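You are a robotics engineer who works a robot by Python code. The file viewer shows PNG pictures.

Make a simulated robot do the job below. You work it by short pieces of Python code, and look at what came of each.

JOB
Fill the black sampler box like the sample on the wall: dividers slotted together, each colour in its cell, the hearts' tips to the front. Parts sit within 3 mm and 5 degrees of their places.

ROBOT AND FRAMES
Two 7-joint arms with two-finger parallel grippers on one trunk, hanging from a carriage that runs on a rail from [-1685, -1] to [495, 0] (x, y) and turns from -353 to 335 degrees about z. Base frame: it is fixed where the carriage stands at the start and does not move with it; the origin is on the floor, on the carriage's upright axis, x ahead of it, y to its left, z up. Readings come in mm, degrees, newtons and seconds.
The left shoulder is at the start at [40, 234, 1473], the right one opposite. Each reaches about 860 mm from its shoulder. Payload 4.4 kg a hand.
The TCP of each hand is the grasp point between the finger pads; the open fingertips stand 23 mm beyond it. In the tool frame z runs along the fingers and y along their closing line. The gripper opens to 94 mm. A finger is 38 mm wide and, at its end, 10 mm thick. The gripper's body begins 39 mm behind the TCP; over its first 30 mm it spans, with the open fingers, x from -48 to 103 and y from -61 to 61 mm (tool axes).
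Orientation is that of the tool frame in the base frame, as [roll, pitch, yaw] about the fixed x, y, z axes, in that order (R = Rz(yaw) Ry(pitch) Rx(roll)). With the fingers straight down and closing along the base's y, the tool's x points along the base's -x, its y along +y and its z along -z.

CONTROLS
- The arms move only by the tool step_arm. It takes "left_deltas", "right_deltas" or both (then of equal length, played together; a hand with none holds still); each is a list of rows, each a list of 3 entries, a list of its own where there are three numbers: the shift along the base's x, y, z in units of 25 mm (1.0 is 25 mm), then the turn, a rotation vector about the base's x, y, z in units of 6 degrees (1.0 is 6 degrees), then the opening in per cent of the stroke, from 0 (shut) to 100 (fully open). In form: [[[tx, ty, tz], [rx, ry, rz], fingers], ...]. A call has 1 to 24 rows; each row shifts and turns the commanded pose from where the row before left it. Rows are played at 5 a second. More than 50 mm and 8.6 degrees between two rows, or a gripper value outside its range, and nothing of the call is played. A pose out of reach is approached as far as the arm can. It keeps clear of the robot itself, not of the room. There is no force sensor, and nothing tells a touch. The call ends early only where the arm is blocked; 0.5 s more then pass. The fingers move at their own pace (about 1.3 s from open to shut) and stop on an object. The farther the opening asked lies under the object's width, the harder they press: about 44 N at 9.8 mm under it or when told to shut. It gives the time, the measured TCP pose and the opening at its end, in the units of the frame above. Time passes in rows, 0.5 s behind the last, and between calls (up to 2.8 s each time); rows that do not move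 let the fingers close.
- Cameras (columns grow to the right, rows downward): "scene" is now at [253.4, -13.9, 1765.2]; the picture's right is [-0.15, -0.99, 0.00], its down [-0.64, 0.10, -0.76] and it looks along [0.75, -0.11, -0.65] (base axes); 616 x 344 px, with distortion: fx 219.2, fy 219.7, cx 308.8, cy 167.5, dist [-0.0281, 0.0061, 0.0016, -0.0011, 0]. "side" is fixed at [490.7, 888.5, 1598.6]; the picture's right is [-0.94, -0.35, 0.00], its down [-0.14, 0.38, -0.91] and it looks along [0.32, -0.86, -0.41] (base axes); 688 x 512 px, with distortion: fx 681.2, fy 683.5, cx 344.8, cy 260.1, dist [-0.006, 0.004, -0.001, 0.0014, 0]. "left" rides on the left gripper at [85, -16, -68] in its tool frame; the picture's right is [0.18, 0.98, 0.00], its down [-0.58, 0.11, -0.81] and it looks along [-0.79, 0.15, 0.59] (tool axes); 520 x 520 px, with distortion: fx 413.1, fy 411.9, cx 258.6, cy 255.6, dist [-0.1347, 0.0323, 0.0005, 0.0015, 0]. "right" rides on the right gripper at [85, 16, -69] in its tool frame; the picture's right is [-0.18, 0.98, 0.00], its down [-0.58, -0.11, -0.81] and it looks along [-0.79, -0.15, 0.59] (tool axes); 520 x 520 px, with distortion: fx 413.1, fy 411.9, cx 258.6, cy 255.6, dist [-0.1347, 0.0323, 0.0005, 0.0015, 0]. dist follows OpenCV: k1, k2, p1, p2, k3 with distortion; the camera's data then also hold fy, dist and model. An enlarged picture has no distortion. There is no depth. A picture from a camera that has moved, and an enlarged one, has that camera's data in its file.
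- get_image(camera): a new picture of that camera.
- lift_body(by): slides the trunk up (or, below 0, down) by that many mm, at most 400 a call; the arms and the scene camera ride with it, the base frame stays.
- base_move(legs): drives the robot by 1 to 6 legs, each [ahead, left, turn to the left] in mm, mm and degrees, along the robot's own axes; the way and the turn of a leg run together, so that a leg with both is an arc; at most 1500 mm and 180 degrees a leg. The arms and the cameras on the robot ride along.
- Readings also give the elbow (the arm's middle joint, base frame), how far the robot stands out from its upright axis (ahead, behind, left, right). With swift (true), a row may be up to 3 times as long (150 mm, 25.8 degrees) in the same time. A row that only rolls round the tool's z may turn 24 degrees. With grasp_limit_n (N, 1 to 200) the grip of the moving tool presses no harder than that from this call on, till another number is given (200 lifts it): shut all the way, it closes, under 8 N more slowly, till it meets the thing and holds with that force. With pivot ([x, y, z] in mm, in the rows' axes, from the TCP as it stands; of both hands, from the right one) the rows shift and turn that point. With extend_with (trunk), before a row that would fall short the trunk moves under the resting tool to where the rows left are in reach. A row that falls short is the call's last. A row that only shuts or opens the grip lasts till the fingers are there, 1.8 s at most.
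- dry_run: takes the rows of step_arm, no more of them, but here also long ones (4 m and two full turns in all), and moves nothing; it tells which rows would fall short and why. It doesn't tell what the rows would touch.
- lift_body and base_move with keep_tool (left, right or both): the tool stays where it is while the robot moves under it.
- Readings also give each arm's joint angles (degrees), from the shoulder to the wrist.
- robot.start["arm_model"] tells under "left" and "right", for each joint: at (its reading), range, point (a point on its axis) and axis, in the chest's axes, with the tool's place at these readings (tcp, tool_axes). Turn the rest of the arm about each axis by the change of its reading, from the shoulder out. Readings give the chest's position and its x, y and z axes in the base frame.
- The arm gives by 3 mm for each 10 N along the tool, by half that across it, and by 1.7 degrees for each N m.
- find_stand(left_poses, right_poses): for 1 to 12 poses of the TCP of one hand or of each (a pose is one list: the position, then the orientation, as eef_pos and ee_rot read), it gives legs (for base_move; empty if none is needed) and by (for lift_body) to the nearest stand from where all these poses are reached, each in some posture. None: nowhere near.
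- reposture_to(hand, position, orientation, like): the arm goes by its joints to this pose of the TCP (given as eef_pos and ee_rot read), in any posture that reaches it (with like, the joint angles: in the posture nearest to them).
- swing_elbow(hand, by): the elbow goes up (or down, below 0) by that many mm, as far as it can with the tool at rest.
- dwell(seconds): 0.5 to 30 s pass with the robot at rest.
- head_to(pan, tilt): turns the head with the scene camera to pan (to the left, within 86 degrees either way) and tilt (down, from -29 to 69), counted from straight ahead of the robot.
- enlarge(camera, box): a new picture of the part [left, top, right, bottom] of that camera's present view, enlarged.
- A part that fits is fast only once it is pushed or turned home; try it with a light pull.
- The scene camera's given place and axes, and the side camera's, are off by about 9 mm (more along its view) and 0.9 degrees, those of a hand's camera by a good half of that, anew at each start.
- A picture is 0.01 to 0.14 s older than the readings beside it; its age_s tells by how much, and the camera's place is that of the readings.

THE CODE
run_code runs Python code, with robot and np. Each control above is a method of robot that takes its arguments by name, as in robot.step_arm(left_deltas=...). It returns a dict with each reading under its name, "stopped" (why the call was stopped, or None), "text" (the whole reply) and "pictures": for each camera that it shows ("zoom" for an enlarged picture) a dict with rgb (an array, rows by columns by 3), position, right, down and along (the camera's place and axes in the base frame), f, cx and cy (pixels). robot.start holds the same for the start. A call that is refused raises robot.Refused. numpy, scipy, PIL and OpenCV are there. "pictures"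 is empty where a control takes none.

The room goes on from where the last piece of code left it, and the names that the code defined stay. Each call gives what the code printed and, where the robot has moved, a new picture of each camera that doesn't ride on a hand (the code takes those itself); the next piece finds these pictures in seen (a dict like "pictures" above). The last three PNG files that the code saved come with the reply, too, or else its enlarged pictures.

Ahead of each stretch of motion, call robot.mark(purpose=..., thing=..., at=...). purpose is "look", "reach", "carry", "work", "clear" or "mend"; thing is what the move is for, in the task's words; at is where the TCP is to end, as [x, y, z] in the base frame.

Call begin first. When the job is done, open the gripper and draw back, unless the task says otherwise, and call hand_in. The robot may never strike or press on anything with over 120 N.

Request:
begin()

```text
The code runs in /workdir/runs/start0.
t: 0.0
left_eef_pos: [446.6, 45.3, 1122.3]
left_ee_rot: [180.0, -0.1, -180.0]
left_opening: 94.1
left_joint angles: [65.9, 24.0, -91.1, 102.9, 66.0, -84.6, 80.3]
left_elbow: [362.1, 357.4, 1326.4]
right_eef_pos: [430.7, -317.3, 1117.5]
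right_ee_rot: [179.9, 0.0, 180.0]
right_opening: 93.8
right_joint angles: [15.2, 37.3, -18.6, 112.0, 42.9, -110.2, 29.6]
right_elbow: [150.6, -453.7, 1186.9]
trunk travel left (down, up): [-770.0, 0.0]
robot x, y, heading: [-1.4, 1.7, 0.1]
stands out: [494.0, 94.0, 418.0, 535.0]
chest position: [-0.2, 0.2, 1474.3]
chest axes: [[1.0, 0.0, 0.0], [0.0, 1.0, 0.0], [0.0, 0.0, 1.0]]
head pan, tilt: [-8.5, 40.5]
at 0 s; pictures: scene, side
```

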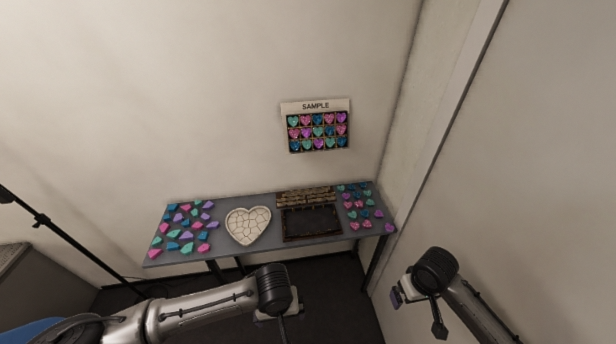

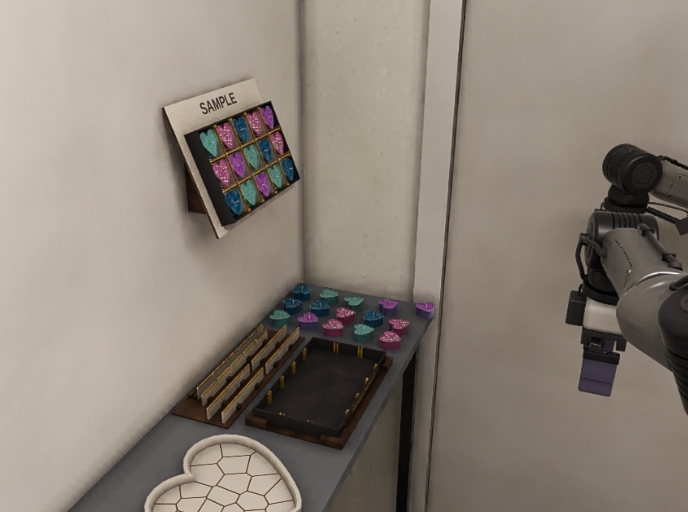

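```python
import numpy as np, cv2, json
from PIL import Image
print(robot.start.keys())
print(robot.start['arm_model'])
for k,v in robot.start['pictures'].items():
    print(k,{a:b for a,b in v.items() if a!='rgb'})
def sv(p,name):
    Image.fromarray(np.asarray(p['rgb'] if isinstance(p,dict) else p).astype(np.uint8)).save(name)
r=robot.enlarge(camera='scene',box=[270,90,360,160]); print(r['text']); z1=r['pictures']['zoom']; sv(z1,'z1.png')
r=robot.enlarge(camera='scene',box=[265,170,405,250]); z2=r['pictures']['zoom']; sv(z2,'z2.png')
r=robot.enlarge(camera='side',box=[160,270,450,460]); z3=r['pictures']['zoom']; sv(z3,'z3.png')
for z in (z1,z2,z3): print(z['rgb'].shape,{a:b for a,b in z.items() if a!='rgb'})
```

```text
dict_keys(['stopped', 'text', 't', 'left_eef_pos', 'left_ee_rot', 'left_opening', 'left_joint angles', 'left_elbow', 'right_eef_pos', 'right_ee_rot', 'right_opening', 'right_joint angles', 'right_elbow', 'trunk travel left (down, up)', 'robot x, y, heading', 'stands out', 'chest position', 'chest axes', 'head pan, tilt', 'pictures', 'arm_model'])
{'left': {'at': [65.89, 23.99, -91.08, 102.91, 66.0, -84.57, 80.28], 'range': [[-66.0, 170.0], [-23.0, 147.0], [-147.0, 147.0], [2.0, 144.0], [-164.0, 164.0], [-115.0, 115.0], [-172.0, 172.0]], 'point': [[40.0, 161.4, 0.0], [40.0, 234.3, 0.0], [133.7, 280.0, -41.9], [363.7, 358.0, -145.5], [409.1, 261.8, -168.1], [446.2, 44.7, -189.2], [446.2, 44.7, -244.2]], 'axis': [[0.0, -1.0, 0.0], [0.4086, 0.0, 0.9127], [-0.8339, -0.4065, 0.3733], [-0.4155, 0.0173, -0.9094], [-0.1678, 0.9812, 0.0953], [-0.9857, -0.1685, -0.0001], [0.0, -0.0007, 1.0]], 'slides': [False, False, False, False, False, False, False], 'tcp': [446.2, 44.8, -351.2], 'tool_axes': [[-1.0, 0.0004, 0.0], [0.0004, 1.0, 0.0007], [0.0, 0.0007, -1.0]]}, 'right':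 {'at': [15.18, 37.34, -18.61, 112.03, 42.87, -110.2, 29.57], 'range': [[-66.0, 170.0], [-23.0, 147.0], [-147.0, 147.0], [2.0, 144.0], [-164.0, 164.0], [-115.0, 115.0], [-172.0, 172.0]], 'point': [[40.0, -161.4, 0.0], [40.0, -234.4, 0.0], [63.4, -302.5, -86.2], [148.2, -453.6, -285.4], [250.6, -420.0, -271.0], [431.4, -317.6, -194.7], [431.3, -317.5, -249.7]], 'axis': [[0.0, -1.0, 0.0], [-0.9651, 0.0, -0.2619], [0.2082, -0.6065, -0.7673], [0.1574, -0.7535, 0.6383], [0.8167, 0.4627, 0.3448], [0.493, -0.87, -0.0004], [-0.0007, 0.0001, -1.0]], 'slides': [False, False, False, False, False, False, False], 'tcp': [431.3, -317.5, -356.7], 'tool_axes': [[-1.0, 0.0006, 0.0007], [0.0006, 1.0, 0.0001], [-0.0007, 0.0001, -1.0]]}}
scene {'position': array([ 253.4,  -13.9, 1765.2]), 'right': array([-0.1471, -0.9891,  0.    ]), 'down': array([-0.6424,  0.0955, -0.7604]), 'along': array([ 0.7521, -0.1119, -0.6494]), 'f': 219.2, 'cx': 308.8, 'cy': 167.5, 'fy': 219.7, 'dist': array([-0.0281,  0.0061,  0.0016, -0.0011,  0.    ]), 'model': 'radial', 'age_s': 0.077}
right {'position': array([ 346.6, -302.7, 1185.1]), 'right': array([ 1.855e-01,  9.826e-01, -9.000e-04]), 'down': array([ 0.5821, -0.1092,  0.8058]), 'along': array([ 0.7917, -0.15  , -0.5923]), 'f': 413.1, 'cx': 258.6, 'cy': 255.6, 'fy': 411.9, 'dist': array([-0.1347,  0.0323,  0.0005,  0.0015,  0.    ]), 'model': 'radial', 'age_s': 0.076}
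left {'position': array([ 360.6,   28.2, 1190.2]), 'right': array([-1.830e-01,  9.831e-01,  7.000e-04]), 'down': array([0.5816, 0.1077, 0.8063]), 'along': array([ 0.7926,  0.1481, -0.5915]), 'f': 413.1, 'cx': 258.6, 'cy': 255.6, 'fy': 411.9, 'dist': array([-0.1347,  0.0323,  0.0005,  0.0015,  0.    ]), 'model': 'radial', 'age_s': 0.089}
side {'position': array([ 490.7,  888.5, 1598.6]), 'right': array([-0.9382, -0.3462,  0.    ]), 'down': array([-0.1402,  0.3799, -0.9143]), 'along': array([ 0.3165, -0.8578, -0.405 ]), 'f': 681.2, 'cx': 344.8, 'cy': 260.1, 'fy': 683.5, 'dist': array([-0.006 ,  0.004 , -0.001 ,  0.0014,  0.    ]), 'model': 'radial', 'age_s': 0.09}
4.92 times; it has an f, cx and cy of its own
(346, 616, 3) {'position': array([ 253.4,  -13.9, 1765.2]), 'right': array([-0.1471, -0.9891,  0.    ]), 'down': array([-0.6424,  0.0955, -0.7604]), 'along': array([ 0.7521, -0.1119, -0.6494]), 'f': 1078.6, 'cx': 276.8, 'cy': 383.4, 'age_s': 0.077}
(346, 616, 3) {'position': array([ 253.4,  -13.9, 1765.2]), 'right': array([-0.1471, -0.9891,  0.    ]), 'down': array([-0.6424,  0.0955, -0.7604]), 'along': array([ 0.7521, -0.1119, -0.6494]), 'f': 943.9, 'cx': 193.4, 'cy': -10.6, 'age_s': 0.077}
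(510, 688, 3) {'position': array([ 490.7,  888.5, 1598.6]), 'right': array([-0.9382, -0.3462,  0.    ]), 'down': array([-0.1402,  0.3799, -0.9143]), 'along': array([ 0.3165, -0.8578, -0.405 ]), 'f': 1613.2, 'cx': 438.8, 'cy': 6.4, 'age_s': 0.09}
at 0 s; pictures: z1.png, z2.png, z3.png
```

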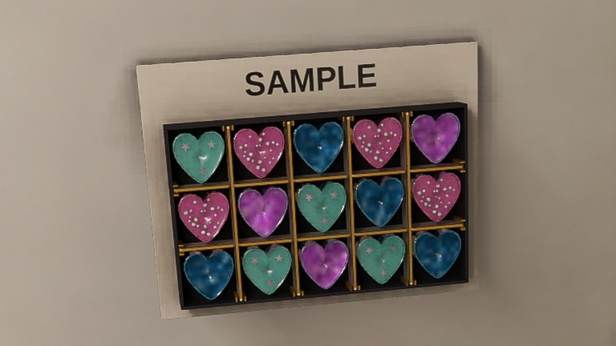

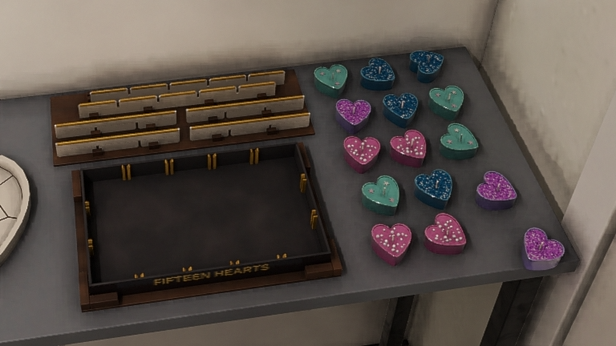

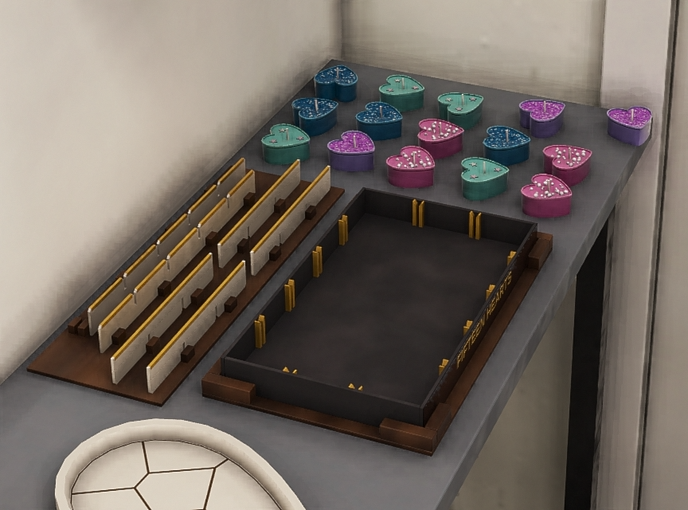

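```python
Z={}
def zoom(cam,box,name):
    r=robot.enlarge(camera=cam,box=box); z=r['pictures']['zoom']; sv(z,name+'.png'); Z[name]=z
    print(name,z['rgb'].shape,z['f'],z['cx'],z['cy']); return z
zoom('side',[165,315,305,425],'a')
zoom('side',[240,325,400,450],'b')
zoom('scene',[270,180,350,246],'c')
```

```text
a (510, 688, 3) 3156.3 853.9 -253.8
b (510, 688, 3) 2778.2 445.6 -263.8
c (346, 616, 3) 1150.3 301.2 -65.7
at 0 s; pictures: a.png, b.png, c.png
```

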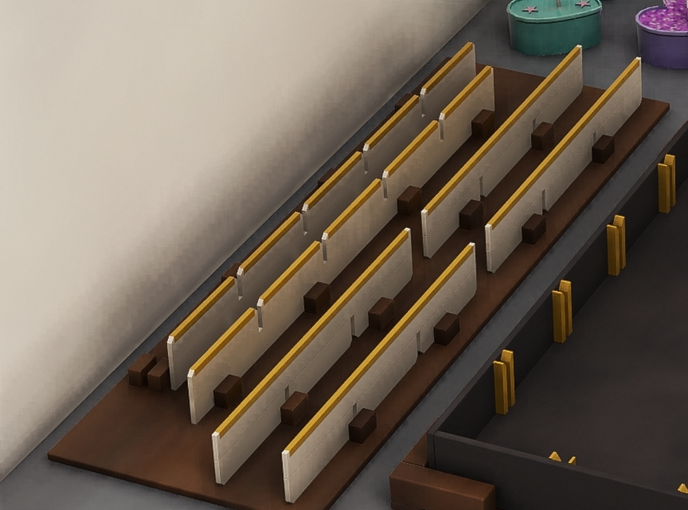

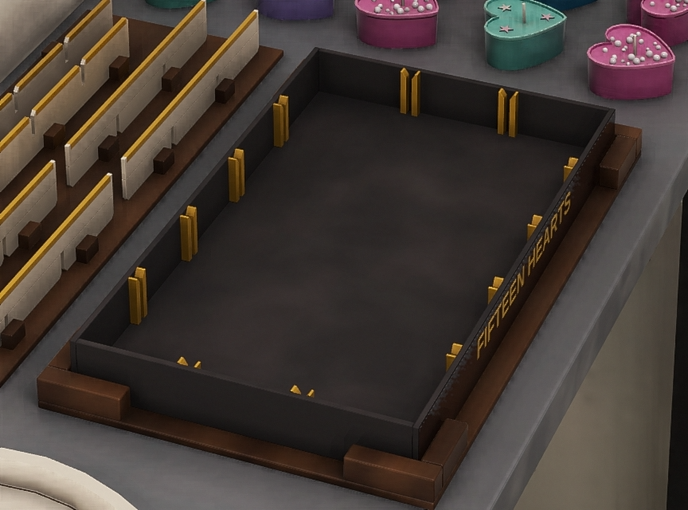

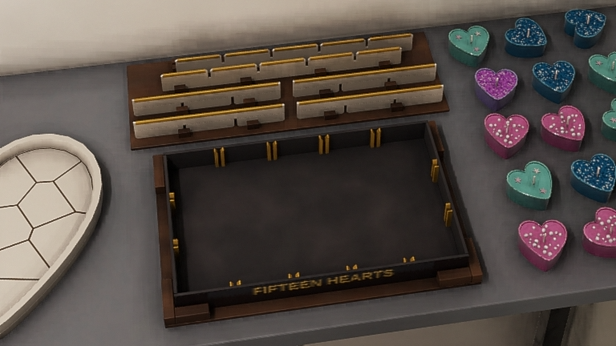

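```python
def ray(p,uv):
    u,v=uv
    if 'dist' in p and p.get('dist') is not None:
        K=np.array([[p['f'],0,p['cx']],[0,p.get('fy',p['f']),p['cy']],[0,0,1]])
        x,y=cv2.undistortPointsIter(np.array([[[u,v]]],float),K,np.array(p['dist']),None,None,(3,50,1e-9))[0,0]
    else:
        x=(u-p['cx'])/p['f']; y=(v-p['cy'])/p['f']
    d=x*np.array(p['right'])+y*np.array(p['down'])+np.array(p['along'])
    return np.array(p['position'],float),d/np.linalg.norm(d)
def tri(obs):
    A=np.zeros((3,3));b=np.zeros(3);rs=[ray(p,uv) for p,uv in obs]
    for o,d in rs:
        M=np.eye(3)-np.outer(d,d);A+=M;b+=M@o
    X=np.linalg.solve(A,b)
    return X,[round(float(np.linalg.norm((np.eye(3)-np.outer(d,d))@(X-o))),1) for o,d in rs]
def onz(p,uv,z):
    o,d=ray(p,uv); return o+d*(z-o[2])/d[2]
def proj(p,X):
    X=np.atleast_2d(X)-p['position']
    c=np.stack([X@p['right'],X@p['down'],X@p['along']],1)
    if 'dist' in p:
        K=np.array([[p['f'],0,p['cx']],[0,p.get('fy',p['f']),p['cy']],[0,0,1]])
        return cv2.projectPoints(c,np.zeros(3),np.zeros(3),K,np.array(p['dist']))[0][:,0]
    return np.stack([p['cx']+p['f']*c[:,0]/c[:,2],p['cy']+p['f']*c[:,1]/c[:,2]],1)
np.set_printoptions(precision=1,suppress=True,linewidth=160)
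a,b,c=Z['a'],Z['b'],Z['c']
for n,u1,u2 in [('BL',(72,341),(163,155)),('FL',(416,428),(174,295)),('FR',(614,110),(469,256)),('BR',(316,47),(427,121))]:
    print(n,*tri([(b,u1),(c,u2)]))
for n,u1,u2 in [('L1 l',(170,339),(175,60)),('L1 r',(472,43),(412,34)),('L2 l',(191,373),(161,75)),('L2 r',(490,67),(401,48)),('S1 l',(216,434),(132,99)),('S1 r',(408,229),(280,83)),('S2 l',(286,452),(134,122)),('S2 r',(473,243),(284,105)),('S3 l',(425,210),(292,81)),('S3 r',(579,46),(436,64)),('S4 l',(489,226),(296,103)),('S4 r',(639,58),(443,85))]:
    print(n,*tri([(a,u1),(c,u2)]))
H=[('teal',(285,135),(331,76)),('blue',(314,108),(377,70)),('blue',(336,76),(427,62)),('purple',(351,142),(352,111)),('blue',(379,112),(401,105)),('teal',(401,85),(446,98)),('pink',(410,158),(361,148)),('pink',(440,129),(408,145)),('teal',(459,102),(458,137)),('teal',(485,169),(381,191)),('blue',(506,137),(434,185)),('purple',(541,109),(496,187)),('pink',(546,187),(391,240)),('pink',(567,156),(444,230)),('purple',(629,117),(542,244))]
for n,u1,u2 in H: print(n,*tri([(z3,u1),(z2,u2)]))
print('table corner',*tri([(z3,(334,59)),(z2,(463,47))]))
```

```text
BL [983.2  14.3 871.9] [2.8, 2.8]
FL [826.1  13.7 869.5] [0.6, 0.6]
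FR [ 823.1 -251.4  872. ] [1.0, 1.0]
BR [ 981.  -249.4  875.9] [0.5, 0.5]
L1 l [1108.8   -5.4  871.8] [2.9, 2.9]
L1 r [1104.7 -261.9  873.9] [0.9, 0.9]
L2 l [1089.8   10.5  871. ] [2.6, 2.6]
L2 r [1087.4 -246.1  872.8] [1.2, 1.2]
S1 l [1060.2   41.8  871.3] [2.3, 2.3]
S1 r [1058.8 -111.4  871.6] [1.9, 1.9]
S2 l [1030.5   40.9  869.9] [2.4, 2.4]
S2 r [1028.4 -111.4  871.5] [1.8, 1.8]
S3 l [1057.2 -123.8  874.2] [1.7, 1.7]
S3 r [1057.2 -277.2  874. ] [0.5, 0.5]
S4 l [1027.3 -123.6  873.2] [1.4, 1.4]
S4 r [1027.  -277.4  873.7] [0.1, 0.1]
teal [1091.5 -322.3  869.5] [1.1, 1.1]
blue [1091.2 -385.2  869.1] [0.7, 0.7]
blue [1098.1 -456.6  868.5] [0.6, 0.6]
purple [1028.5 -333.2  868.3] [1.1, 1.1]
blue [1026.9 -397.2  869.7] [0.2, 0.2]
teal [1028.  -457.4  871. ] [0.4, 0.4]
pink [ 967.8 -327.7  866.8] [0.0, 0.0]
pink [ 959.7 -384.2  870.9] [0.8, 0.8]
teal [ 964.7 -450.6  867.4] [1.6, 1.6]
teal [ 897.5 -331.3  868.8] [2.1, 2.1]
blue [ 897.9 -396.   868.3] [1.4, 1.4]
purple [ 885.7 -468.2  865.5] [2.0, 2.0]
pink [ 835.9 -324.5  864.6] [0.2, 0.2]
pink [ 836.2 -386.5  865.7] [2.7, 2.7]
purple [ 803.5 -489.4  862.3] [3.6, 3.6]
table corner [1130.7 -522.4  853.9] [1.0, 1.0]
at 0 s; pictures: none, as the robot has not moved
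```

```python
sv(robot.start['pictures']['left'],'l.png'); sv(robot.start['pictures']['right'],'r.png')
zoom('side',[540,130,688,410],'d')
```

```text
d (510, 688, 3) 1243.3 46.4 236.3
at 0 s; pictures: l.png, r.png, d.png
```

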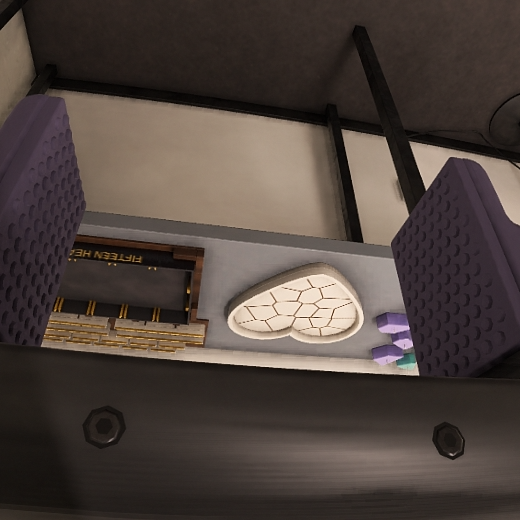

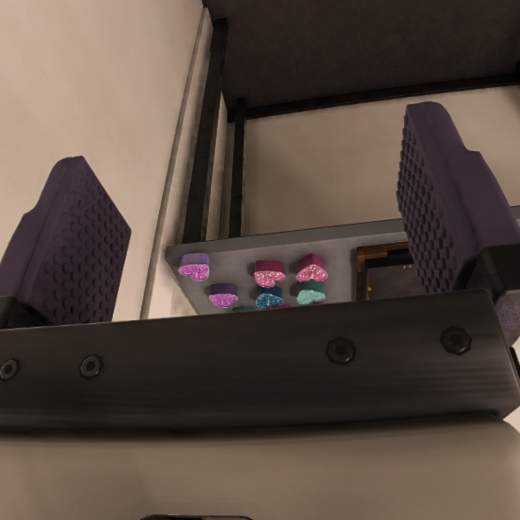

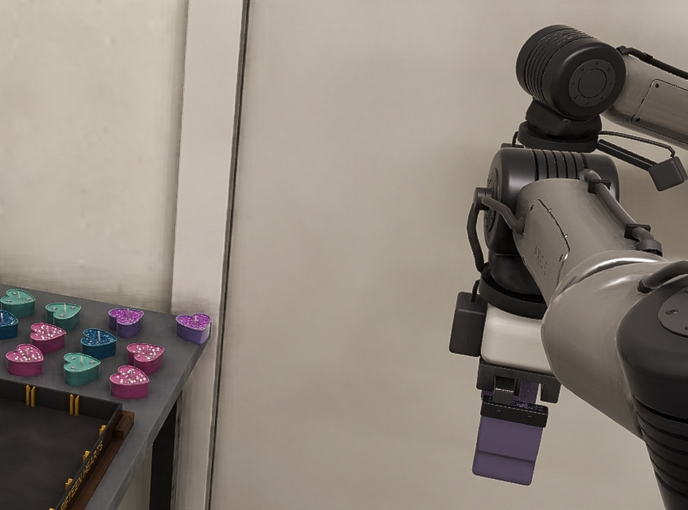

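```python
zoom('side',[150,60,320,250],'e')
zoom('side',[260,230,480,400],'f')
zoom('scene',[320,150,440,300],'g')
```

```text
e (510, 688, 3) 1831.5 639.6 536.4
f (510, 688, 3) 2046.6 268.5 90.1
g (346, 616, 3) 499.7 142.8 40.5
at 0 s; pictures: e.png, f.png, g.png
```

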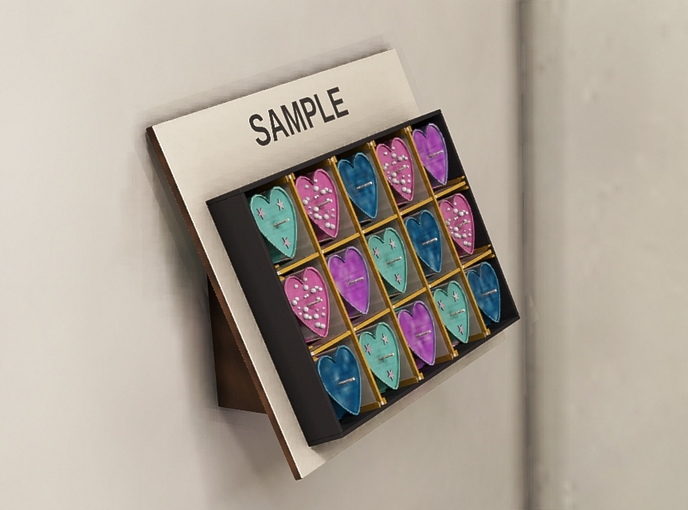

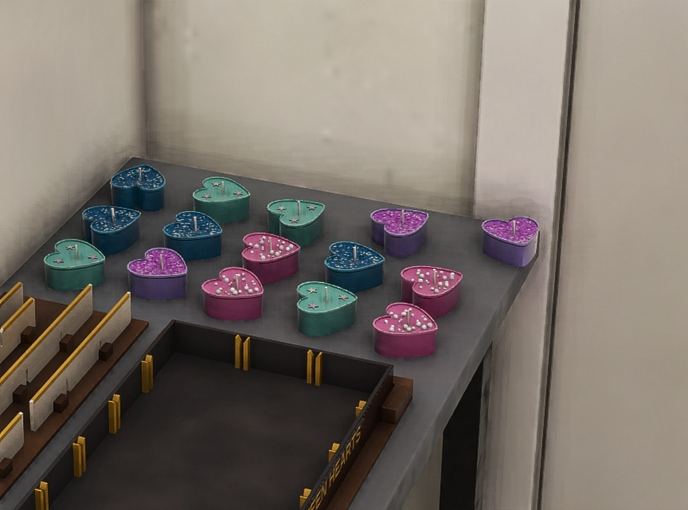

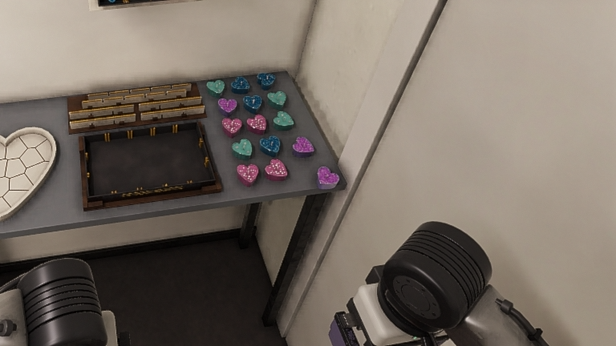

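```python
e,f,g=Z['e'],Z['f'],Z['g']
for n,u1,u2 in [('board TL',(152,126),(137,65)),('board TR',(394,49),(477,42)),('board BL',(301,478),(161,319)),('sbox BL',(340,437),(182,309)),('sbox BR',(520,318),(468,282)),('sbox TL',(240,190),(164,125)),('sbox TR',(440,110),(467,103))]:
    print(n,*tri([(e,u1),(z1,u2)]))
def vline(obs):
    A=np.zeros((2,2));bb=np.zeros(2)
    for p,uv in obs:
        o,d=ray(p,uv); d=d[:2]/np.linalg.norm(d[:2]); M=np.eye(2)-np.outer(d,d);A+=M;bb+=M@o[:2]
    return np.linalg.solve(A,bb)
print('corner',vline([(f,(145,80)),(g,(308,30))]))
print('frame far',vline([(f,(480,100)),(g,(372,70))]))
print('frame near',vline([(f,(570,100)),(g,(407,70))]))
print('table FR',tri([(f,(541,252)),(g,(348,184))]))
print('table BR',tri([(f,(133,157)),(g,(286,71))]))
R0=robot.start['pictures']['right'];L0=robot.start['pictures']['left'];S0=robot.start['pictures']['scene'];D0=robot.start['pictures']['side']
print('floor',onz(R0,(400,88),0),onz(R0,(260,110),0),onz(L0,(200,95),0),onz(g,(150,250),0),onz(g,(270,290),0))
print('rack', tri([(a,(48,456)),(c,(127,62))]),tri([(a,(669,103)),(c,(449,107))]))
print('wall bracket',onz(e,(218,405),1150))
zoom('right',[150,200,420,340],'h')
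zoom('left',[30,220,230,370],'i')
```

```text
board TL [1130.6  -24.5 1380.9] [3.3, 3.3]
board TR [1124.9 -319.4 1383.1] [1.6, 1.6]
board BL [1050.   -25.2 1170.9] [2.0, 2.0]
sbox BL [1031.6  -44.2 1193.7] [2.0, 2.0]
sbox BR [1025.4 -304.7 1197.7] [0.2, 0.2]
sbox TL [1086.7  -42.1 1344.4] [1.6, 1.6]
sbox TR [1082.3 -302.6 1346.4] [0.4, 0.4]
corner [1134.3 -555.6]
frame far [ 836.  -518.3]
frame near [ 766.8 -521.5]
table FR (array([ 793.7, -542.6,  822.7]), [9.3, 9.3])
table BR (array([1133.9, -525.4,  851.3]), [0.3, 0.3])
floor [1122.9    8.5    0. ] [1129.6 -447.1    0. ] [1124.9  -21.5    0. ] [1129.7 -170.9    0. ] [ 929.1 -555.9    0. ]
rack (array([1135.4,   46.8,  846.3]), [1.2, 1.2]) (array([1015.7, -283. ,  849.7]), [0.9, 0.9])
wall bracket [1207.8 -176.  1150. ]
h (520, 520, 3) 779.1 208.1 232.0
i (520, 520, 3) 1008.1 589.8 157.8
at 0 s; pictures: h.png, i.png
```

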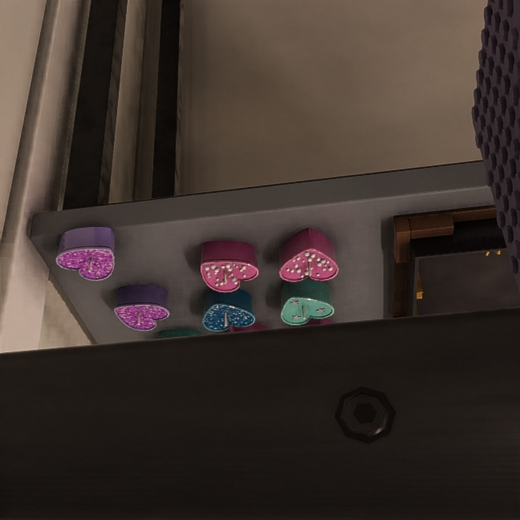

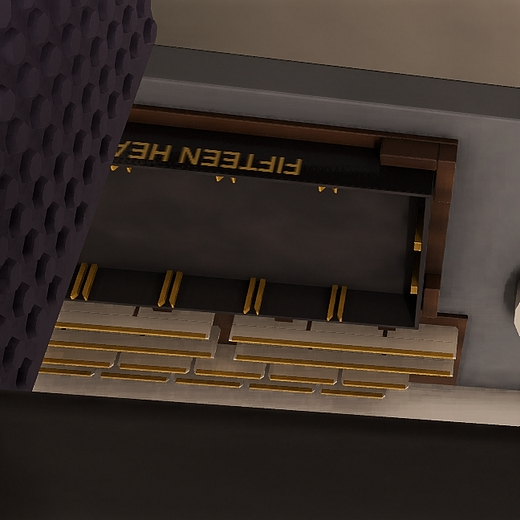

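```python
from scipy.spatial.transform import Rotation as Rot
from scipy.optimize import least_squares
def RE(rpy): return Rot.from_euler('xyz',rpy,degrees=True).as_matrix()
def ER(R): return Rot.from_matrix(R).as_euler('xyz',degrees=True)
def rv(v): return Rot.from_rotvec(np.radians(v)).as_matrix()
AM=robot.start['arm_model']
def fk(hand,q,cp,cR):
    m=AM[hand]; R=np.eye(3); t=np.zeros(3); pts=[]
    for i in range(7):
        p=np.array(m['point'][i]); ax=np.array(m['axis'][i]); ax=ax/np.linalg.norm(ax)
        pts.append(cp+cR@(R@p+t))
        Ri=rv(ax*(q[i]-m['at'][i])); t=t+R@(p-Ri@p); R=R@Ri
    return cp+cR@(R@np.array(m['tcp'])+t), cR@R@np.array(m['tool_axes']).T, np.array(pts)
st=robot.start
print(fk('right',st['right_joint angles'],np.array(st['chest position']),np.eye(3)))
# gripper outline in tool frame from the hand pictures
for h,P in (('right',R0),('left',L0)):
    T=np.array(st[h+'_eef_pos']);R=RE(st[h+'_ee_rot'])
    print(h,'cam in tool',R.T@(P['position']-T))
    pts={'right':[(487,290),(0,331),(520,415),(407,104),(399,205),(84,156),(131,232)],'left':[(0,345),(520,379),(65,97),(86,208),(449,158),(391,243)]}[h]
    for uv in pts:
        o,d=ray(P,uv);o=R.T@(o-T);d=R.T@d
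        print(uv,'z=-39',o+d*(-39-o[2])/d[2],'z=23',o+d*(23-o[2])/d[2])
zoom('scene',[380,235,470,344],'j')
zoom('scene',[240,255,330,344],'k')
zoom('side',[560,200,660,400],'m')
print(robot.find_stand(right_poses=[[1098,-457,885,180,0,180],[1100,-125,885,180,0,90],[850,-15,885,180,0,180],[803,-489,885,180,0,180]])['text'])
```

```text
(array([ 431.2, -317.1, 1117.6]), array([[-1.,  0., -0.],
       [ 0.,  1.,  0.],
       [ 0.,  0., -1.]]), array([[  39.8, -161.2, 1474.3],
       [  39.8, -234.2, 1474.3],
       [  63.2, -302.2, 1388.1],
       [ 148.1, -453.2, 1188.8],
       [ 250.5, -419.6, 1203.2],
       [ 431.4, -317.3, 1279.6],
       [ 431.3, -317.2, 1224.6]]))
right cam in tool [ 84.1  14.7 -67.6]
(487, 290) z=-39 [ 32.3  36.8 -39. ] z=23 [-80.1  84.8  23. ]
(0, 331) z=-39 [ 32.6 -39.7 -39. ] z=23 [ -79.1 -157.9   23. ]
(520, 415) z=-39 [-44.   66.8 -39. ] z=23 [-321.9  179.9   23. ]
(407, 104) z=-39 [ 63.8  22.8 -39. ] z=23 [19.9 40.4 23. ]
(399, 205) z=-39 [ 51.8  23.  -39. ] z=23 [-18.1  41.1  23. ]
(84, 156) z=-39 [ 63.7  -5.3 -39. ] z=23 [ 19.6 -48.6  23. ]
(131, 232) z=-39 [ 52.8  -5.6 -39. ] z=23 [-15.2 -49.6  23. ]
left cam in tool [ 86.1 -17.1 -67.7]
(0, 345) z=-39 [ 11.4 -51.5 -39. ] z=23 [-149.7 -125.6   23. ]
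(520, 379) z=-39 [ 12.1  56.1 -39. ] z=23 [-147.7  213.9   23. ]
(65, 97) z=-39 [ 65.8 -29.1 -39. ] z=23 [ 22.  -54.9  23. ]
(86, 208) z=-39 [ 52.5 -29.1 -39. ] z=23 [-20.1 -55.1  23. ]
(449, 158) z=-39 [ 65.6   4.4 -39. ] z=23 [21.2 50.9 23. ]
(391, 243) z=-39 [ 52.6   4.6 -39. ] z=23 [-19.6  51.3  23. ]
j (346, 616, 3) 675.3 -57.4 -208.5
k (346, 616, 3) 835.2 399.3 -333.4
m (510, 688, 3) 1740.3 -210.0 152.6
legs: [[491.8, 0.3, 0.0], [0.0, 0.0, 15.0]]
by: -400.0
at 0 s; pictures: scene, side, j.png, k.png, m.png
```

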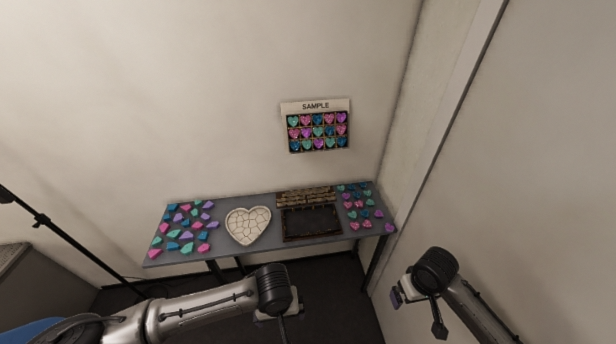

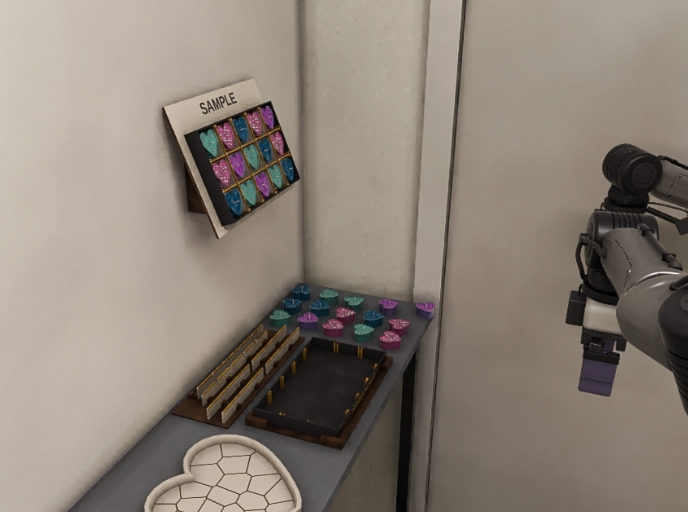

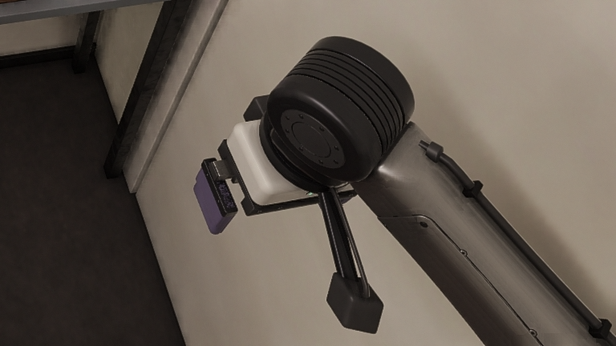

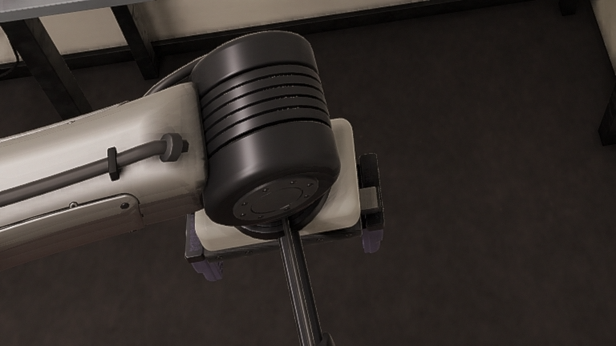

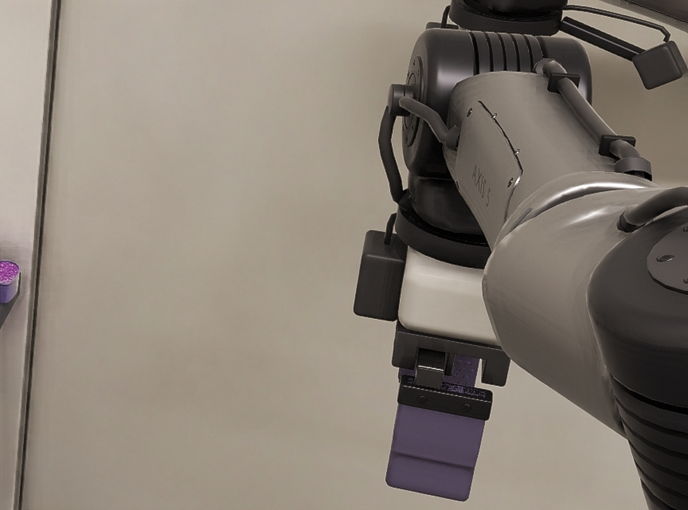

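```python
k,j,m=Z['k'],Z['j'],Z['m']
TL=np.array(st['left_eef_pos']);RL=RE(st['left_ee_rot'])
for n,uv,zz in [('rail -y near',(361,232),-50),('rail +y near',(207,254),-50),('white -y',(358,215),-72),('white +y',(198,235),-72),('finger base outer -y',(383,222),-32),('finger base outer +y',(186,255),-32)]:
    print(n,RL.T@(onz(k,uv,TL[2]-zz)-TL))
def tool_plane(p,uv,T,R,axis,val):
    o,d=ray(p,uv);o=R.T@(o-T);d=R.T@d
    return o+d*(val-o[axis])/d[axis]
for n,uv,yy in [('tip l',(386,487),57),('tip r',(469,502),57),('step',(389,455),59),('base lo',(398,403),61),('rail lo l',(392,363),44),('rail lo r',(506,387),44),('rail hi l',(394,337),44),('box lo',(354,315),20),('box hi',(366,231),20)]:
    print(n,tool_plane(m,uv,TL,RL,1,yy))
def chest(cx,h,dz): return np.array([cx,0,1474.3+dz]),rv([0,0,h])
def ik(hand,T,R,cp,cR,q0,elb=None,w=0.002):
    rg=np.array(AM[hand]['range'])
    def res(q):
        t,r,pts=fk(hand,q,cp,cR)
        return np.r_[t-T,Rot.from_matrix(r@R.T).as_rotvec()*300,w*(q-q0),[] if elb is None else 0.01*(pts[3]-elb)]
    s=least_squares(res,np.clip(q0,rg[:,0]+2.1,rg[:,1]-2.1),bounds=(rg[:,0]+2,rg[:,1]-2))
    return s.x,np.linalg.norm(s.fun[:6]),fk(hand,s.x,cp,cR)[2][3]
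D=RE([180,0,180])
poses={'heartBR':([1090,-457,885],rv([0,-8,0])@D),'L1':([1103,-133,875],rv([0,-18,0])@rv([0,0,90])@D),'L1b':([1103,-133,875],rv([0,-18,0])@rv([0,0,-90])@D),'S1':([1058,-35,880],rv([0,0,90])@D),'cellFL':([852,-15,890],D),'cellFLup':([852,-15,960],D),'heartFR':([810,-485,885],D),'cellBL':([957,-15,890],D)}
q0=np.array(st['right_joint angles'])
for cx,h,dz in [(493,0,-200),(493,15,-150),(493,15,-200),(493,15,-300),(493,30,-150)]:
    print(cx,h,dz)
    for n,(T,R) in poses.items():
        q,err,el=ik('right',np.array(T,float),R,*chest(cx,h,dz),q0)
        print('  ',n,q,round(err,1),el)
```

```text
rail -y near [ 28.3 -60.2 -50. ]
rail +y near [ 26.   32.4 -50. ]
white -y [ 25.6 -59.3 -72. ]
white +y [ 21.9  34.5 -72. ]
finger base outer -y [ 19.9 -74.6 -32. ]
finger base outer +y [ 19.5  48.  -32. ]
tip l [-16.5  57.   29. ]
tip r [22.5 57.  28.6]
step [-17.6  59.    9.1]
base lo [-17.4  61.  -22.2]
rail lo l [-22.6  44.  -34.1]
rail lo r [ 30.4  44.  -31.5]
rail hi l [-23.6  44.  -48.6]
box lo [-43.5  20.  -44.5]
box hi [-43.6  20.  -91.9]
493 0 -200
   heartBR [ 36.3  35.6 -20.6  65.7  40.4 -86.9   1.2] 0.0 [ 740.7 -443.6 1041.3]
   L1 [ 43.6  19.4 -52.8  78.1  32.1 -81.2 -47.6] 0.0 [ 796.  -335.3 1025.5]
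   L1b [ 29.7  -0.9 -15.8  78.1   2.3 -89.6 105.7] 0.0 [ 744.5 -219.7  964. ]
   S1 [ 46.    6.8 -52.9  70.7  38.9 -96.8 -44.5] 0.0 [ 815.6 -254.  1027.4]
   cellFL [  26.3   12.9  -57.1  111.7   31.5 -113.    66.3] 0.0 [ 712.6 -292.4  949.4]
   cellFLup [  42.6   17.1  -66.8  118.    50.3 -113.    82.9] 0.0 [ 790.3 -317.1 1013.2]
   heartFR [-17.7  46.3  13.1 113.7  48.3 -97.8   8.5] 0.0 [ 484.8 -510.  1023.4]
   cellBL [  28.6    3.   -42.    93.4   22.5 -112.1   46.4] 0.0 [ 732.9 -233.   956.1]
493 15 -150
   heartBR [ 11.7  48.1  -4.3  72.8  47.3 -78.9   5.1] 0.0 [ 742.7 -462.6 1083.8]
   L1 [ 30.9  35.3 -45.5  86.6  31.8 -76.2 -40. ] 0.0 [ 819.9 -360.  1062.2]
   L1b [ 17.8   7.5  -2.7  86.6   2.9 -86.8 106.7] 0.0 [ 742.9 -224.6  980.1]
   S1 [ 35.5  22.9 -46.3  81.   39.8 -93.  -38.3] 0.0 [ 840.2 -278.9 1048.9]
   cellFL [   6.3   15.   -36.6  115.9   16.9 -111.1   57.5] 0.0 [ 675.6 -275.5  962.7]
   cellFLup [  24.2   26.9  -52.6  124.1   38.8 -113.    80.9] 0.0 [ 783.9 -317.2 1017.3]
   heartFR [-38.   32.   35.1 112.4  44.1 -90.6   0.5] 0.0 [ 484.  -466.4 1065.8]
   cellBL [  18.    14.6  -32.8  100.4   22.7 -107.1   50.9] 0.0 [ 746.1 -255.5  983.7]
493 15 -200
   heartBR [ 11.1  50.5  -1.   79.3  48.6 -85.5   7.3] 0.0 [ 740.9 -475.1 1046.2]
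   L1 [ 32.7  37.2 -43.5  93.   34.1 -83.  -39.2] 0.0 [ 827.5 -369.9 1024.8]
   L1b [ 19.5   7.8  -2.2  93.    3.2 -95.  106.5] 0.0 [ 753.4 -224.   934.9]
   S1 [ 37.7  24.4 -45.   87.2  42.3 -99.5 -35.8] 0.0 [ 851.  -286.3 1010.9]
   cellFL [  18.9   24.3  -48.5  122.    32.9 -113.    75. ] 0.0 [ 755.3 -309.9  949. ]
   cellFLup [  36.3   30.6  -59.7  128.7   51.3 -113.    92.3] 0.0 [ 840.1 -323.  1012.8]
   heartFR [ -36.5   30.8   41.7  118.5   45.6 -100.3   -0.2] 0.0 [ 485.9 -461.4 1010.3]
   cellBL [  22.7   17.7  -35.5  106.2   29.4 -113.    57. ] 0.0 [ 775.  -266.8  949.9]
493 15 -300
   heartBR [ 13.8  54.5   4.4  88.   51.8 -98.3  10.3] 0.0 [ 750.4 -490.9  972.7]
   L1 [ 38.5  39.5 -39.5 102.1  39.8 -95.9 -38.1] 0.0 [ 849.6 -377.6  953.2]
   L1b [  25.9    8.1   -1.4  102.1    3.9 -110.5  105.8] 0.0 [ 789.6 -217.2  854.5]
   S1 [  43.8   25.7  -41.9   95.8   48.4 -111.8  -31.2] 0.0 [ 877.4 -288.   940.3]
   cellFL [  42.9   31.7  -62.2  130.9   58.1 -113.    97.6] 0.0 [ 866.4 -321.9  940. ]
   cellFLup [  56.6   32.4  -64.5  134.3   73.1 -113.   107. ] 0.0 [ 912.4 -313.6 1003.2]
   heartFR [ -37.3   36.6   52.3  127.4   56.8 -113.     6.2] 0.0 [ 502.6 -492.1  935.6]
   cellBL [  43.1   29.6  -51.7  114.3   55.6 -113.    78.6] 0.0 [ 871.4 -310.5  941.1]
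493 30 -150
   heartBR [-17.3  45.7  29.7  80.4  47.5 -80.1   2.6] 0.0 [ 742.  -448.8 1077. ]
   L1 [ 13.7  52.2 -33.7  98.4  35.2 -72.6 -29.4] 0.0 [ 859.3 -388.4 1094. ]
   L1b [  6.1  10.9  15.4  98.4   4.3 -89.7 105.4] 0.0 [ 743.9 -217.   963.4]
   S1 [ 22.4  39.2 -35.5  94.6  44.2 -91.7 -30. ] 0.0 [ 876.  -306.4 1055. ]
   cellFL [  -5.5   21.5  -24.2  125.    18.2 -109.7   63.7] 0.0 [ 703.1 -294.4  970.2]
   cellFLup [   9.2   35.9  -37.7  133.9   37.1 -113.    86. ] 0.0 [ 811.7 -322.3 1017.8]
   heartFR [-51.1  18.   52.2 112.6  47.3 -86.1  -5.2] 0.0 [ 490.  -433.1 1090.5]
   cellBL [   5.7   24.2  -19.6  111.6   25.9 -107.1   57.1] 0.0 [ 772.1 -275.8  983.1]
at 0 s; pictures: none, as the robot has not moved
```

```python
print('door floor',onz(j,(190,340),0),onz(j,(135,195),0),onz(j,(105,175),0))
def circle(hand,T,R,cp,cR,q0):
    # walk the self-motion manifold both ways
    q,err,el=ik(hand,T,R,cp,cR,q0)
    if err>1: return []
    rg=np.array(AM[hand]['range']); out=[(q,el)]
    def J(q):
        t,r,_=fk(hand,q,cp,cR); Jm=[]
        for i in range(7):
            d=np.zeros(7);d[i]=1e-3;t2,r2,_=fk(hand,q+d,cp,cR)
            Jm.append(np.r_[t2-t,Rot.from_matrix(r2@r.T).as_rotvec()*300]/1e-3)
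        return np.array(Jm).T,np.r_[T-t,Rot.from_matrix(R@r.T).as_rotvec()*300]
    for s in (1,-1):
        qq=q.copy();prev=None
        for it in range(14):
            Jm,e_=J(qq); n=np.linalg.svd(Jm)[2][-1]
            if prev is None: n=n*s*np.sign(n[2])
            elif n@prev<0: n=-n
            prev=n; qq=qq+12*n
            Jm,e_=J(qq); qq=qq+np.linalg.pinv(Jm)@e_
            if (qq<rg[:,0]).any() or (qq>rg[:,1]).any(): break
            out.append((qq.copy(),fk(hand,qq,cp,cR)[2][3]))
    return out
rg=np.array(AM['right']['range'])
for cx,h,dz in [(493,0,-130),(493,15,-80),(493,15,-120),(493,30,-60),(493,30,-100),(493,45,-60),(440,30,-140)]:
    print(cx,h,dz)
    for n,(T,R) in poses.items():
        if n in('L1b','cellBL','cellFL'): continue
        o=circle('right',np.array(T,float),R,*chest(cx,h,dz),q0)
        o=[(min((q-rg[:,0]).min(),(rg[:,1]-q).min()),q,el) for q,el in o]
        if not o: print('   ',n,'none'); continue
        bst=max(o,key=lambda x:x[0]); ys=[x[2][1] for x in o]
        print('   ',n,'best margin',round(bst[0]),bst[1],bst[2],'y range',round(min(ys)),round(max(ys)))
```

```text
door floor [ 499.2 -566.6    0. ] [ 775.3 -552.3    0. ] [ 827.9 -496.4    0. ]
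493 0 -130
    heartBR best margin 52 [ 50.3  43.7 -66.5  54.4  68.8 -61.8   9. ] [ 764.8 -472.2 1168.5] y range -478 -231
    L1 best margin 45 [ 57.9  21.9 -88.3  67.8  49.3 -58.9 -33. ] [ 837.7 -345.  1154.3] y range -345 -114
    S1 best margin 33 [ 61.7   9.6 -93.3  60.1  68.7 -69.8 -34.9] [ 861.8 -265.9 1165.1] y range -266 -108
    cellFLup best margin 32 [  73.1   18.2 -110.4  111.7   64.6  -73.4  100.3] [ 879.1 -323.1 1228. ] y range -341 -175
    heartFR best margin 39 [  55.6   79.2 -104.5  105.    65.9  -46.2   36.4] [ 611.  -596.6 1281.3] y range -597 -168
493 15 -80
    heartBR best margin 58 [ 24.7  56.7 -44.2  60.4  67.4 -55.7  10.7] [ 780.3 -477.5 1200.5] y range -484 -210
    L1 best margin 60 [ 48.2  38.3 -83.4  75.1  43.4 -54.7 -23.7] [ 873.9 -355.6 1188.3] y range -356 -53
    S1 best margin 50 [ 54.4  27.1 -89.5  69.5  64.1 -65.  -26.9] [ 902.4 -280.4 1192. ] y range -282 -51
    cellFLup best margin 28 [  68.3   31.3 -114.6  115.9   55.3  -68.4  110.6] [ 932.1 -301.2 1258.2] y range -341 -108
    heartFR best margin 42 [-18.4  85.6 -47.  102.1  57.9 -29.3  47.5] [ 692.5 -574.  1338.9] y range -579 -161
493 15 -120
    heartBR best margin 66 [ 44.6  66.5 -78.3  68.   81.5 -47.8  18.3] [ 802.9 -502.3 1232.3] y range -503 -194
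    L1 best margin 57 [ 55.3  41.7 -90.3  82.1  46.9 -56.5 -19.5] [ 889.2 -370.4 1183.4] y range -373 -46
    S1 best margin 50 [ 61.6  29.8 -96.6  76.5  69.2 -65.  -22.2] [ 921.2 -292.8 1189.6] y range -298 -49
    cellFLup best margin 23 [  76.3   30.9 -118.1  120.8   59.9  -67.6  114. ] [ 947.4 -295.4 1260.5] y range -342 -193
    heartFR best margin 28 [-38.2  33.2  30.9 108.2  43.6 -84.9   1.2] [ 487.3 -470.5 1098.5] y range -584 -159
493 30 -60
    heartBR best margin 63 [  0.5  72.4 -44.   65.1  87.2 -36.   14.5] [ 840.6 -474.4 1280.4] y range -477 -188
    L1 best margin 60 [ 41.   55.1 -84.6  83.9  40.1 -48.2  -9.1] [ 927.6 -353.8 1235.2] y range -364 -12
    S1 best margin 56 [ 50.   44.9 -91.2  80.5  63.8 -57.4 -16.4] [ 956.1 -283.1 1229.1] y range -296 -6
    cellFLup best margin 22 [  68.4   43.3 -122.7  122.1   46.8  -62.4  124.8] [ 992.3 -256.7 1291.7] y range -341 -92
    heartFR best margin 45 [-17.8  88.3 -73.   99.   -4.3 -10.7 123.7] [ 828.4 -508.3 1372.6] y range -516 -501
493 30 -100
    heartBR best margin 67 [  2.6  79.9 -50.   72.7  90.3 -34.3  18.8] [ 848.  -486.6 1286.1] y range -494 -172
    L1 best margin 53 [ 48.2  59.1 -90.8  90.9  42.5 -50.6  -6.4] [ 938.7 -366.  1228.1] y range -380 -5
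    S1 best margin 53 [ 51.9  48.4 -89.1  87.3  63.9 -62.1 -14.6] [ 960.1 -300.1 1206.6] y range -310 -4
    cellFLup best margin 16 [  77.9   42.6 -128.5  127.7   50.3  -61.6  128.7] [1006.6 -245.9 1294.3] y range -342 -246
    heartFR best margin 38 [  13.2   94.6 -103.5  105.5   -1.4  -11.   120.3] [ 826.6 -511.9 1372.5] y range -530 -482
493 45 -60
    heartBR best margin 42 [-23.9  31.3  53.7  67.   40.  -72.2 -13.7] [ 763.8 -366.1 1126.1] y range -454 -169
    L1 best margin 52 [ -7.6  60.7 -29.7  92.3  32.9 -52.1 -14.2] [ 913.1 -362.4 1215.6] y range -364 -38
    S1 best margin 53 [ 41.3  62.6 -89.2  91.2  61.8 -49.5  -6. ] [1005.7 -268.8 1264.6] y range -303 39
    cellFLup best margin 14 [  55.9   60.2 -115.   129.6   37.1  -64.4  131.4] [1024.9 -239.4 1285.2] y range -341 -95
    heartFR none
440 30 -140
    heartBR best margin 64 [  0.3  75.4 -30.6  66.5  85.4 -49.   12.5] [ 795.  -479.6 1224.8] y range -480 -186
    L1 best margin 58 [ 53.1  59.3 -88.2  86.1  51.4 -52.2 -17. ] [ 896.3 -360.6 1204.1] y range -369 2
    S1 best margin 51 [ 62.2  48.3 -95.8  82.1  73.6 -61.6 -21.1] [ 928.6 -287.7 1204.4] y range -299 43
    cellFLup best margin 18 [  82.3   49.1 -122.7  126.1   60.7  -63.3  115.7] [ 950.4 -282.6 1282. ] y range -342 -241
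    heartFR best margin 23 [-39.5  19.9  53.  106.5  41.8 -92.3  -8.6] [ 490.6 -415.6 1057.1] y range -517 -159
at 0 s; pictures: none, as the robot has not moved
```

```python
LOG=[]
def show(r):
    print({k_:r[k_] for k_ in ('t','stopped','right_eef_pos','right_ee_rot','right_opening','right_elbow','right_joint angles') if k_ in r})
cp0,cR0=chest(0,0,0)
ql,err,el=ik('left',np.array([290,300,960.]),D,cp0,cR0,np.array([10,20,-20,100,20,-90,20.]),elb=np.array([60,370,1120.]))
print(ql,err,el)
robot.mark(purpose='clear',thing='idle left hand, out of the way of the sampler box',at=[290,300,960])
r=robot.reposture_to(hand='left',position=[290,300,960],orientation=[180,0,180],like=[float(x) for x in ql]); print(r['text'])
```

```text
[-16.   25.1  -9.2 113.7  21.  -92.4  17.7] 0.010300479440889907 [ -24.4  388.5 1137.6]
t: 3.7
left_eef_pos: [290.1, 300.4, 960.5]
left_ee_rot: [-179.9, 0.0, 179.7]
left_opening: 94.1
left_joint angles: [-16.0, 25.5, -9.4, 114.0, 21.4, -92.4, 17.8]
left_elbow: [-27.9, 387.7, 1137.2]
right_eef_pos: [430.7, -317.4, 1117.5]
right_ee_rot: [179.9, 0.0, 180.0]
right_opening: 93.8
right_joint angles: [15.2, 37.3, -18.6, 112.0, 42.9, -110.2, 29.6]
right_elbow: [146.5, -451.4, 1186.9]
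trunk travel left (down, up): [-770.0, 0.0]
robot x, y, heading: [-1.4, 1.7, 0.1]
stands out: [484.0, 94.0, 465.0, 535.0]
chest position: [-0.1, 0.2, 1474.2]
chest axes: [[1.0, 0.0, 0.0001], [0.0, 1.0, 0.0], [-0.0001, 0.0, 1.0]]
head pan, tilt: [-8.5, 40.5]
at 4 s; pictures: scene, side
```

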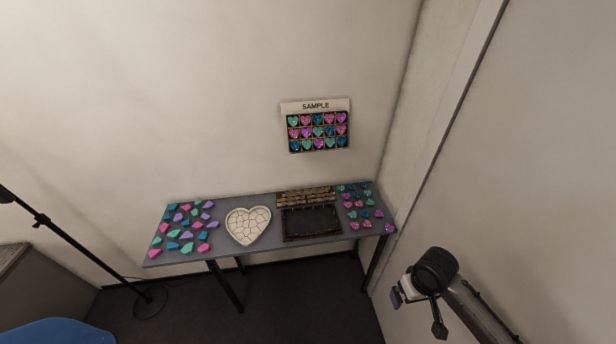

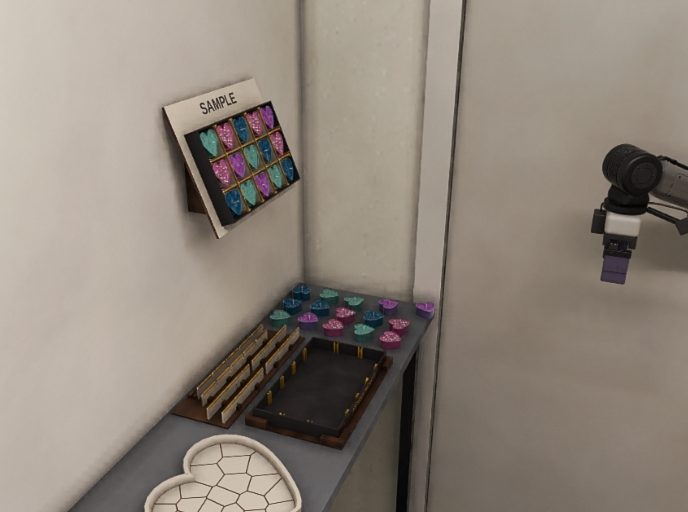

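```python
import time, pickle
def mosaic(cam,box,nx,ny):
    l,t,rr,bb=box; tiles=[]
    for iy in range(ny):
        for ix in range(nx):
            bx=[l+(rr-l)*ix/nx,t+(bb-t)*iy/ny,l+(rr-l)*(ix+1)/nx,t+(bb-t)*(iy+1)/ny]
            tiles.append(robot.enlarge(camera=cam,box=[int(round(x)) for x in bx])['pictures']['zoom'])
    F=max(z['f'] for z in tiles)
    ext=np.array([[(0-z['cx'])/z['f'],(0-z['cy'])/z['f'],(z['rgb'].shape[1]-1-z['cx'])/z['f'],(z['rgb'].shape[0]-1-z['cy'])/z['f']] for z in tiles])
    x0,y0=ext[:,:2].min(0);x1,y1=ext[:,2:].max(0)
    W,Hh=int((x1-x0)*F)+1,int((y1-y0)*F)+1
    acc=np.zeros((Hh,W,3),np.float32);ws=np.zeros((Hh,W),np.float32)
    cx,cy=-x0*F,-y0*F
    for z in tiles:
        s=F/z['f'];M=np.array([[s,0,cx-s*z['cx']],[0,s,cy-s*z['cy']]])
        h_,w_=z['rgb'].shape[:2]
        wt=np.minimum.outer(np.minimum(np.arange(h_)+1,h_-np.arange(h_)),np.minimum(np.arange(w_)+1,w_-np.arange(w_))).astype(np.float32)
        w2=cv2.warpAffine(wt,M,(W,Hh))
        acc+=cv2.warpAffine(z['rgb'].astype(np.float32),M,(W,Hh),flags=cv2.INTER_CUBIC,borderMode=cv2.BORDER_REPLICATE)*w2[...,None];ws+=w2
    o=dict(tiles[0]);o.update(rgb=np.clip(acc/np.maximum(ws,1e-6)[...,None],0,255).astype(np.uint8),f=F,cx=cx,cy=cy,cam=cam)
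    return o
def snap(name,cam,box=None,nx=1,ny=1,save=True):
    if box is None: box=[0,0,520,345];nx,ny=3,2
    o=mosaic(cam,box,nx,ny); o['state']={k_:v for k_,v in cur.items() if k_ not in('pictures','text','arm_model')}
    Z[name]=o
    if save: sv(o,name+'.png')
    print(name,o['rgb'].shape,round(o['f'],1)); return o
cur=r
snap('s0g','side',[560,170,680,300])
robot.mark(purpose='reach',thing='long divider',at=[760,-317,987])
cur=robot.lift_body(by=-130); show(cur)
cur=robot.base_move(legs=[[330,0,0]]); print(cur['text'])
t0=time.time()
snap('h1','right'); print(time.time()-t0)
snap('s1','side',[160,220,520,460],2,2)
```

```text
s0g (510, 687, 3) 2678.7
{'t': 5.8, 'stopped': 'the arm was blocked; the commanded pose is now the measured one', 'right_eef_pos': [432.5, -317.0, 993.5], 'right_ee_rot': [179.8, 0.0, 180.0], 'right_opening': 93.8, 'right_elbow': [146.1, -453.3, 1070.6], 'right_joint angles': [14.9, 37.3, -18.8, 111.3, 42.4, -109.3, 29.2]}
t: 9.1
left_eef_pos: [288.9, 301.1, 837.5]
left_ee_rot: [-179.9, -0.1, 179.8]
left_opening: 94.1
left_joint angles: [-15.9, 25.1, -9.6, 112.9, 21.0, -91.6, 17.5]
left_elbow: [-24.9, 388.7, 1021.3]
right_eef_pos: [432.3, -316.8, 993.8]
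right_ee_rot: [179.8, -0.1, 180.0]
right_opening: 93.8
right_joint angles: [14.9, 37.2, -18.8, 111.3, 42.5, -109.4, 29.2]
right_elbow: [146.1, -453.3, 1070.6]
trunk travel left (down, up): [-653.0, 117.0]
robot x, y, heading: [-1.4, 1.7, 0.1]
stands out: [484.0, 94.0, 463.0, 534.0]
chest position: [-1.4, -0.1, 1357.2]
chest axes: [[1.0, 0.0001, -0.0003], [-0.0001, 1.0, 0.0005], [0.0003, -0.0005, 1.0]]
head pan, tilt: [-8.5, 40.5]
stopped in leg 1: the robot was blocked; the commanded pose is now the measured one
h1 (1134, 1706, 3) 1219.6
5.451496601104736
s1 (969, 1378, 3) 2605.5
at 9 s; pictures: scene, side, s0g.png, h1.png, s1.png
```

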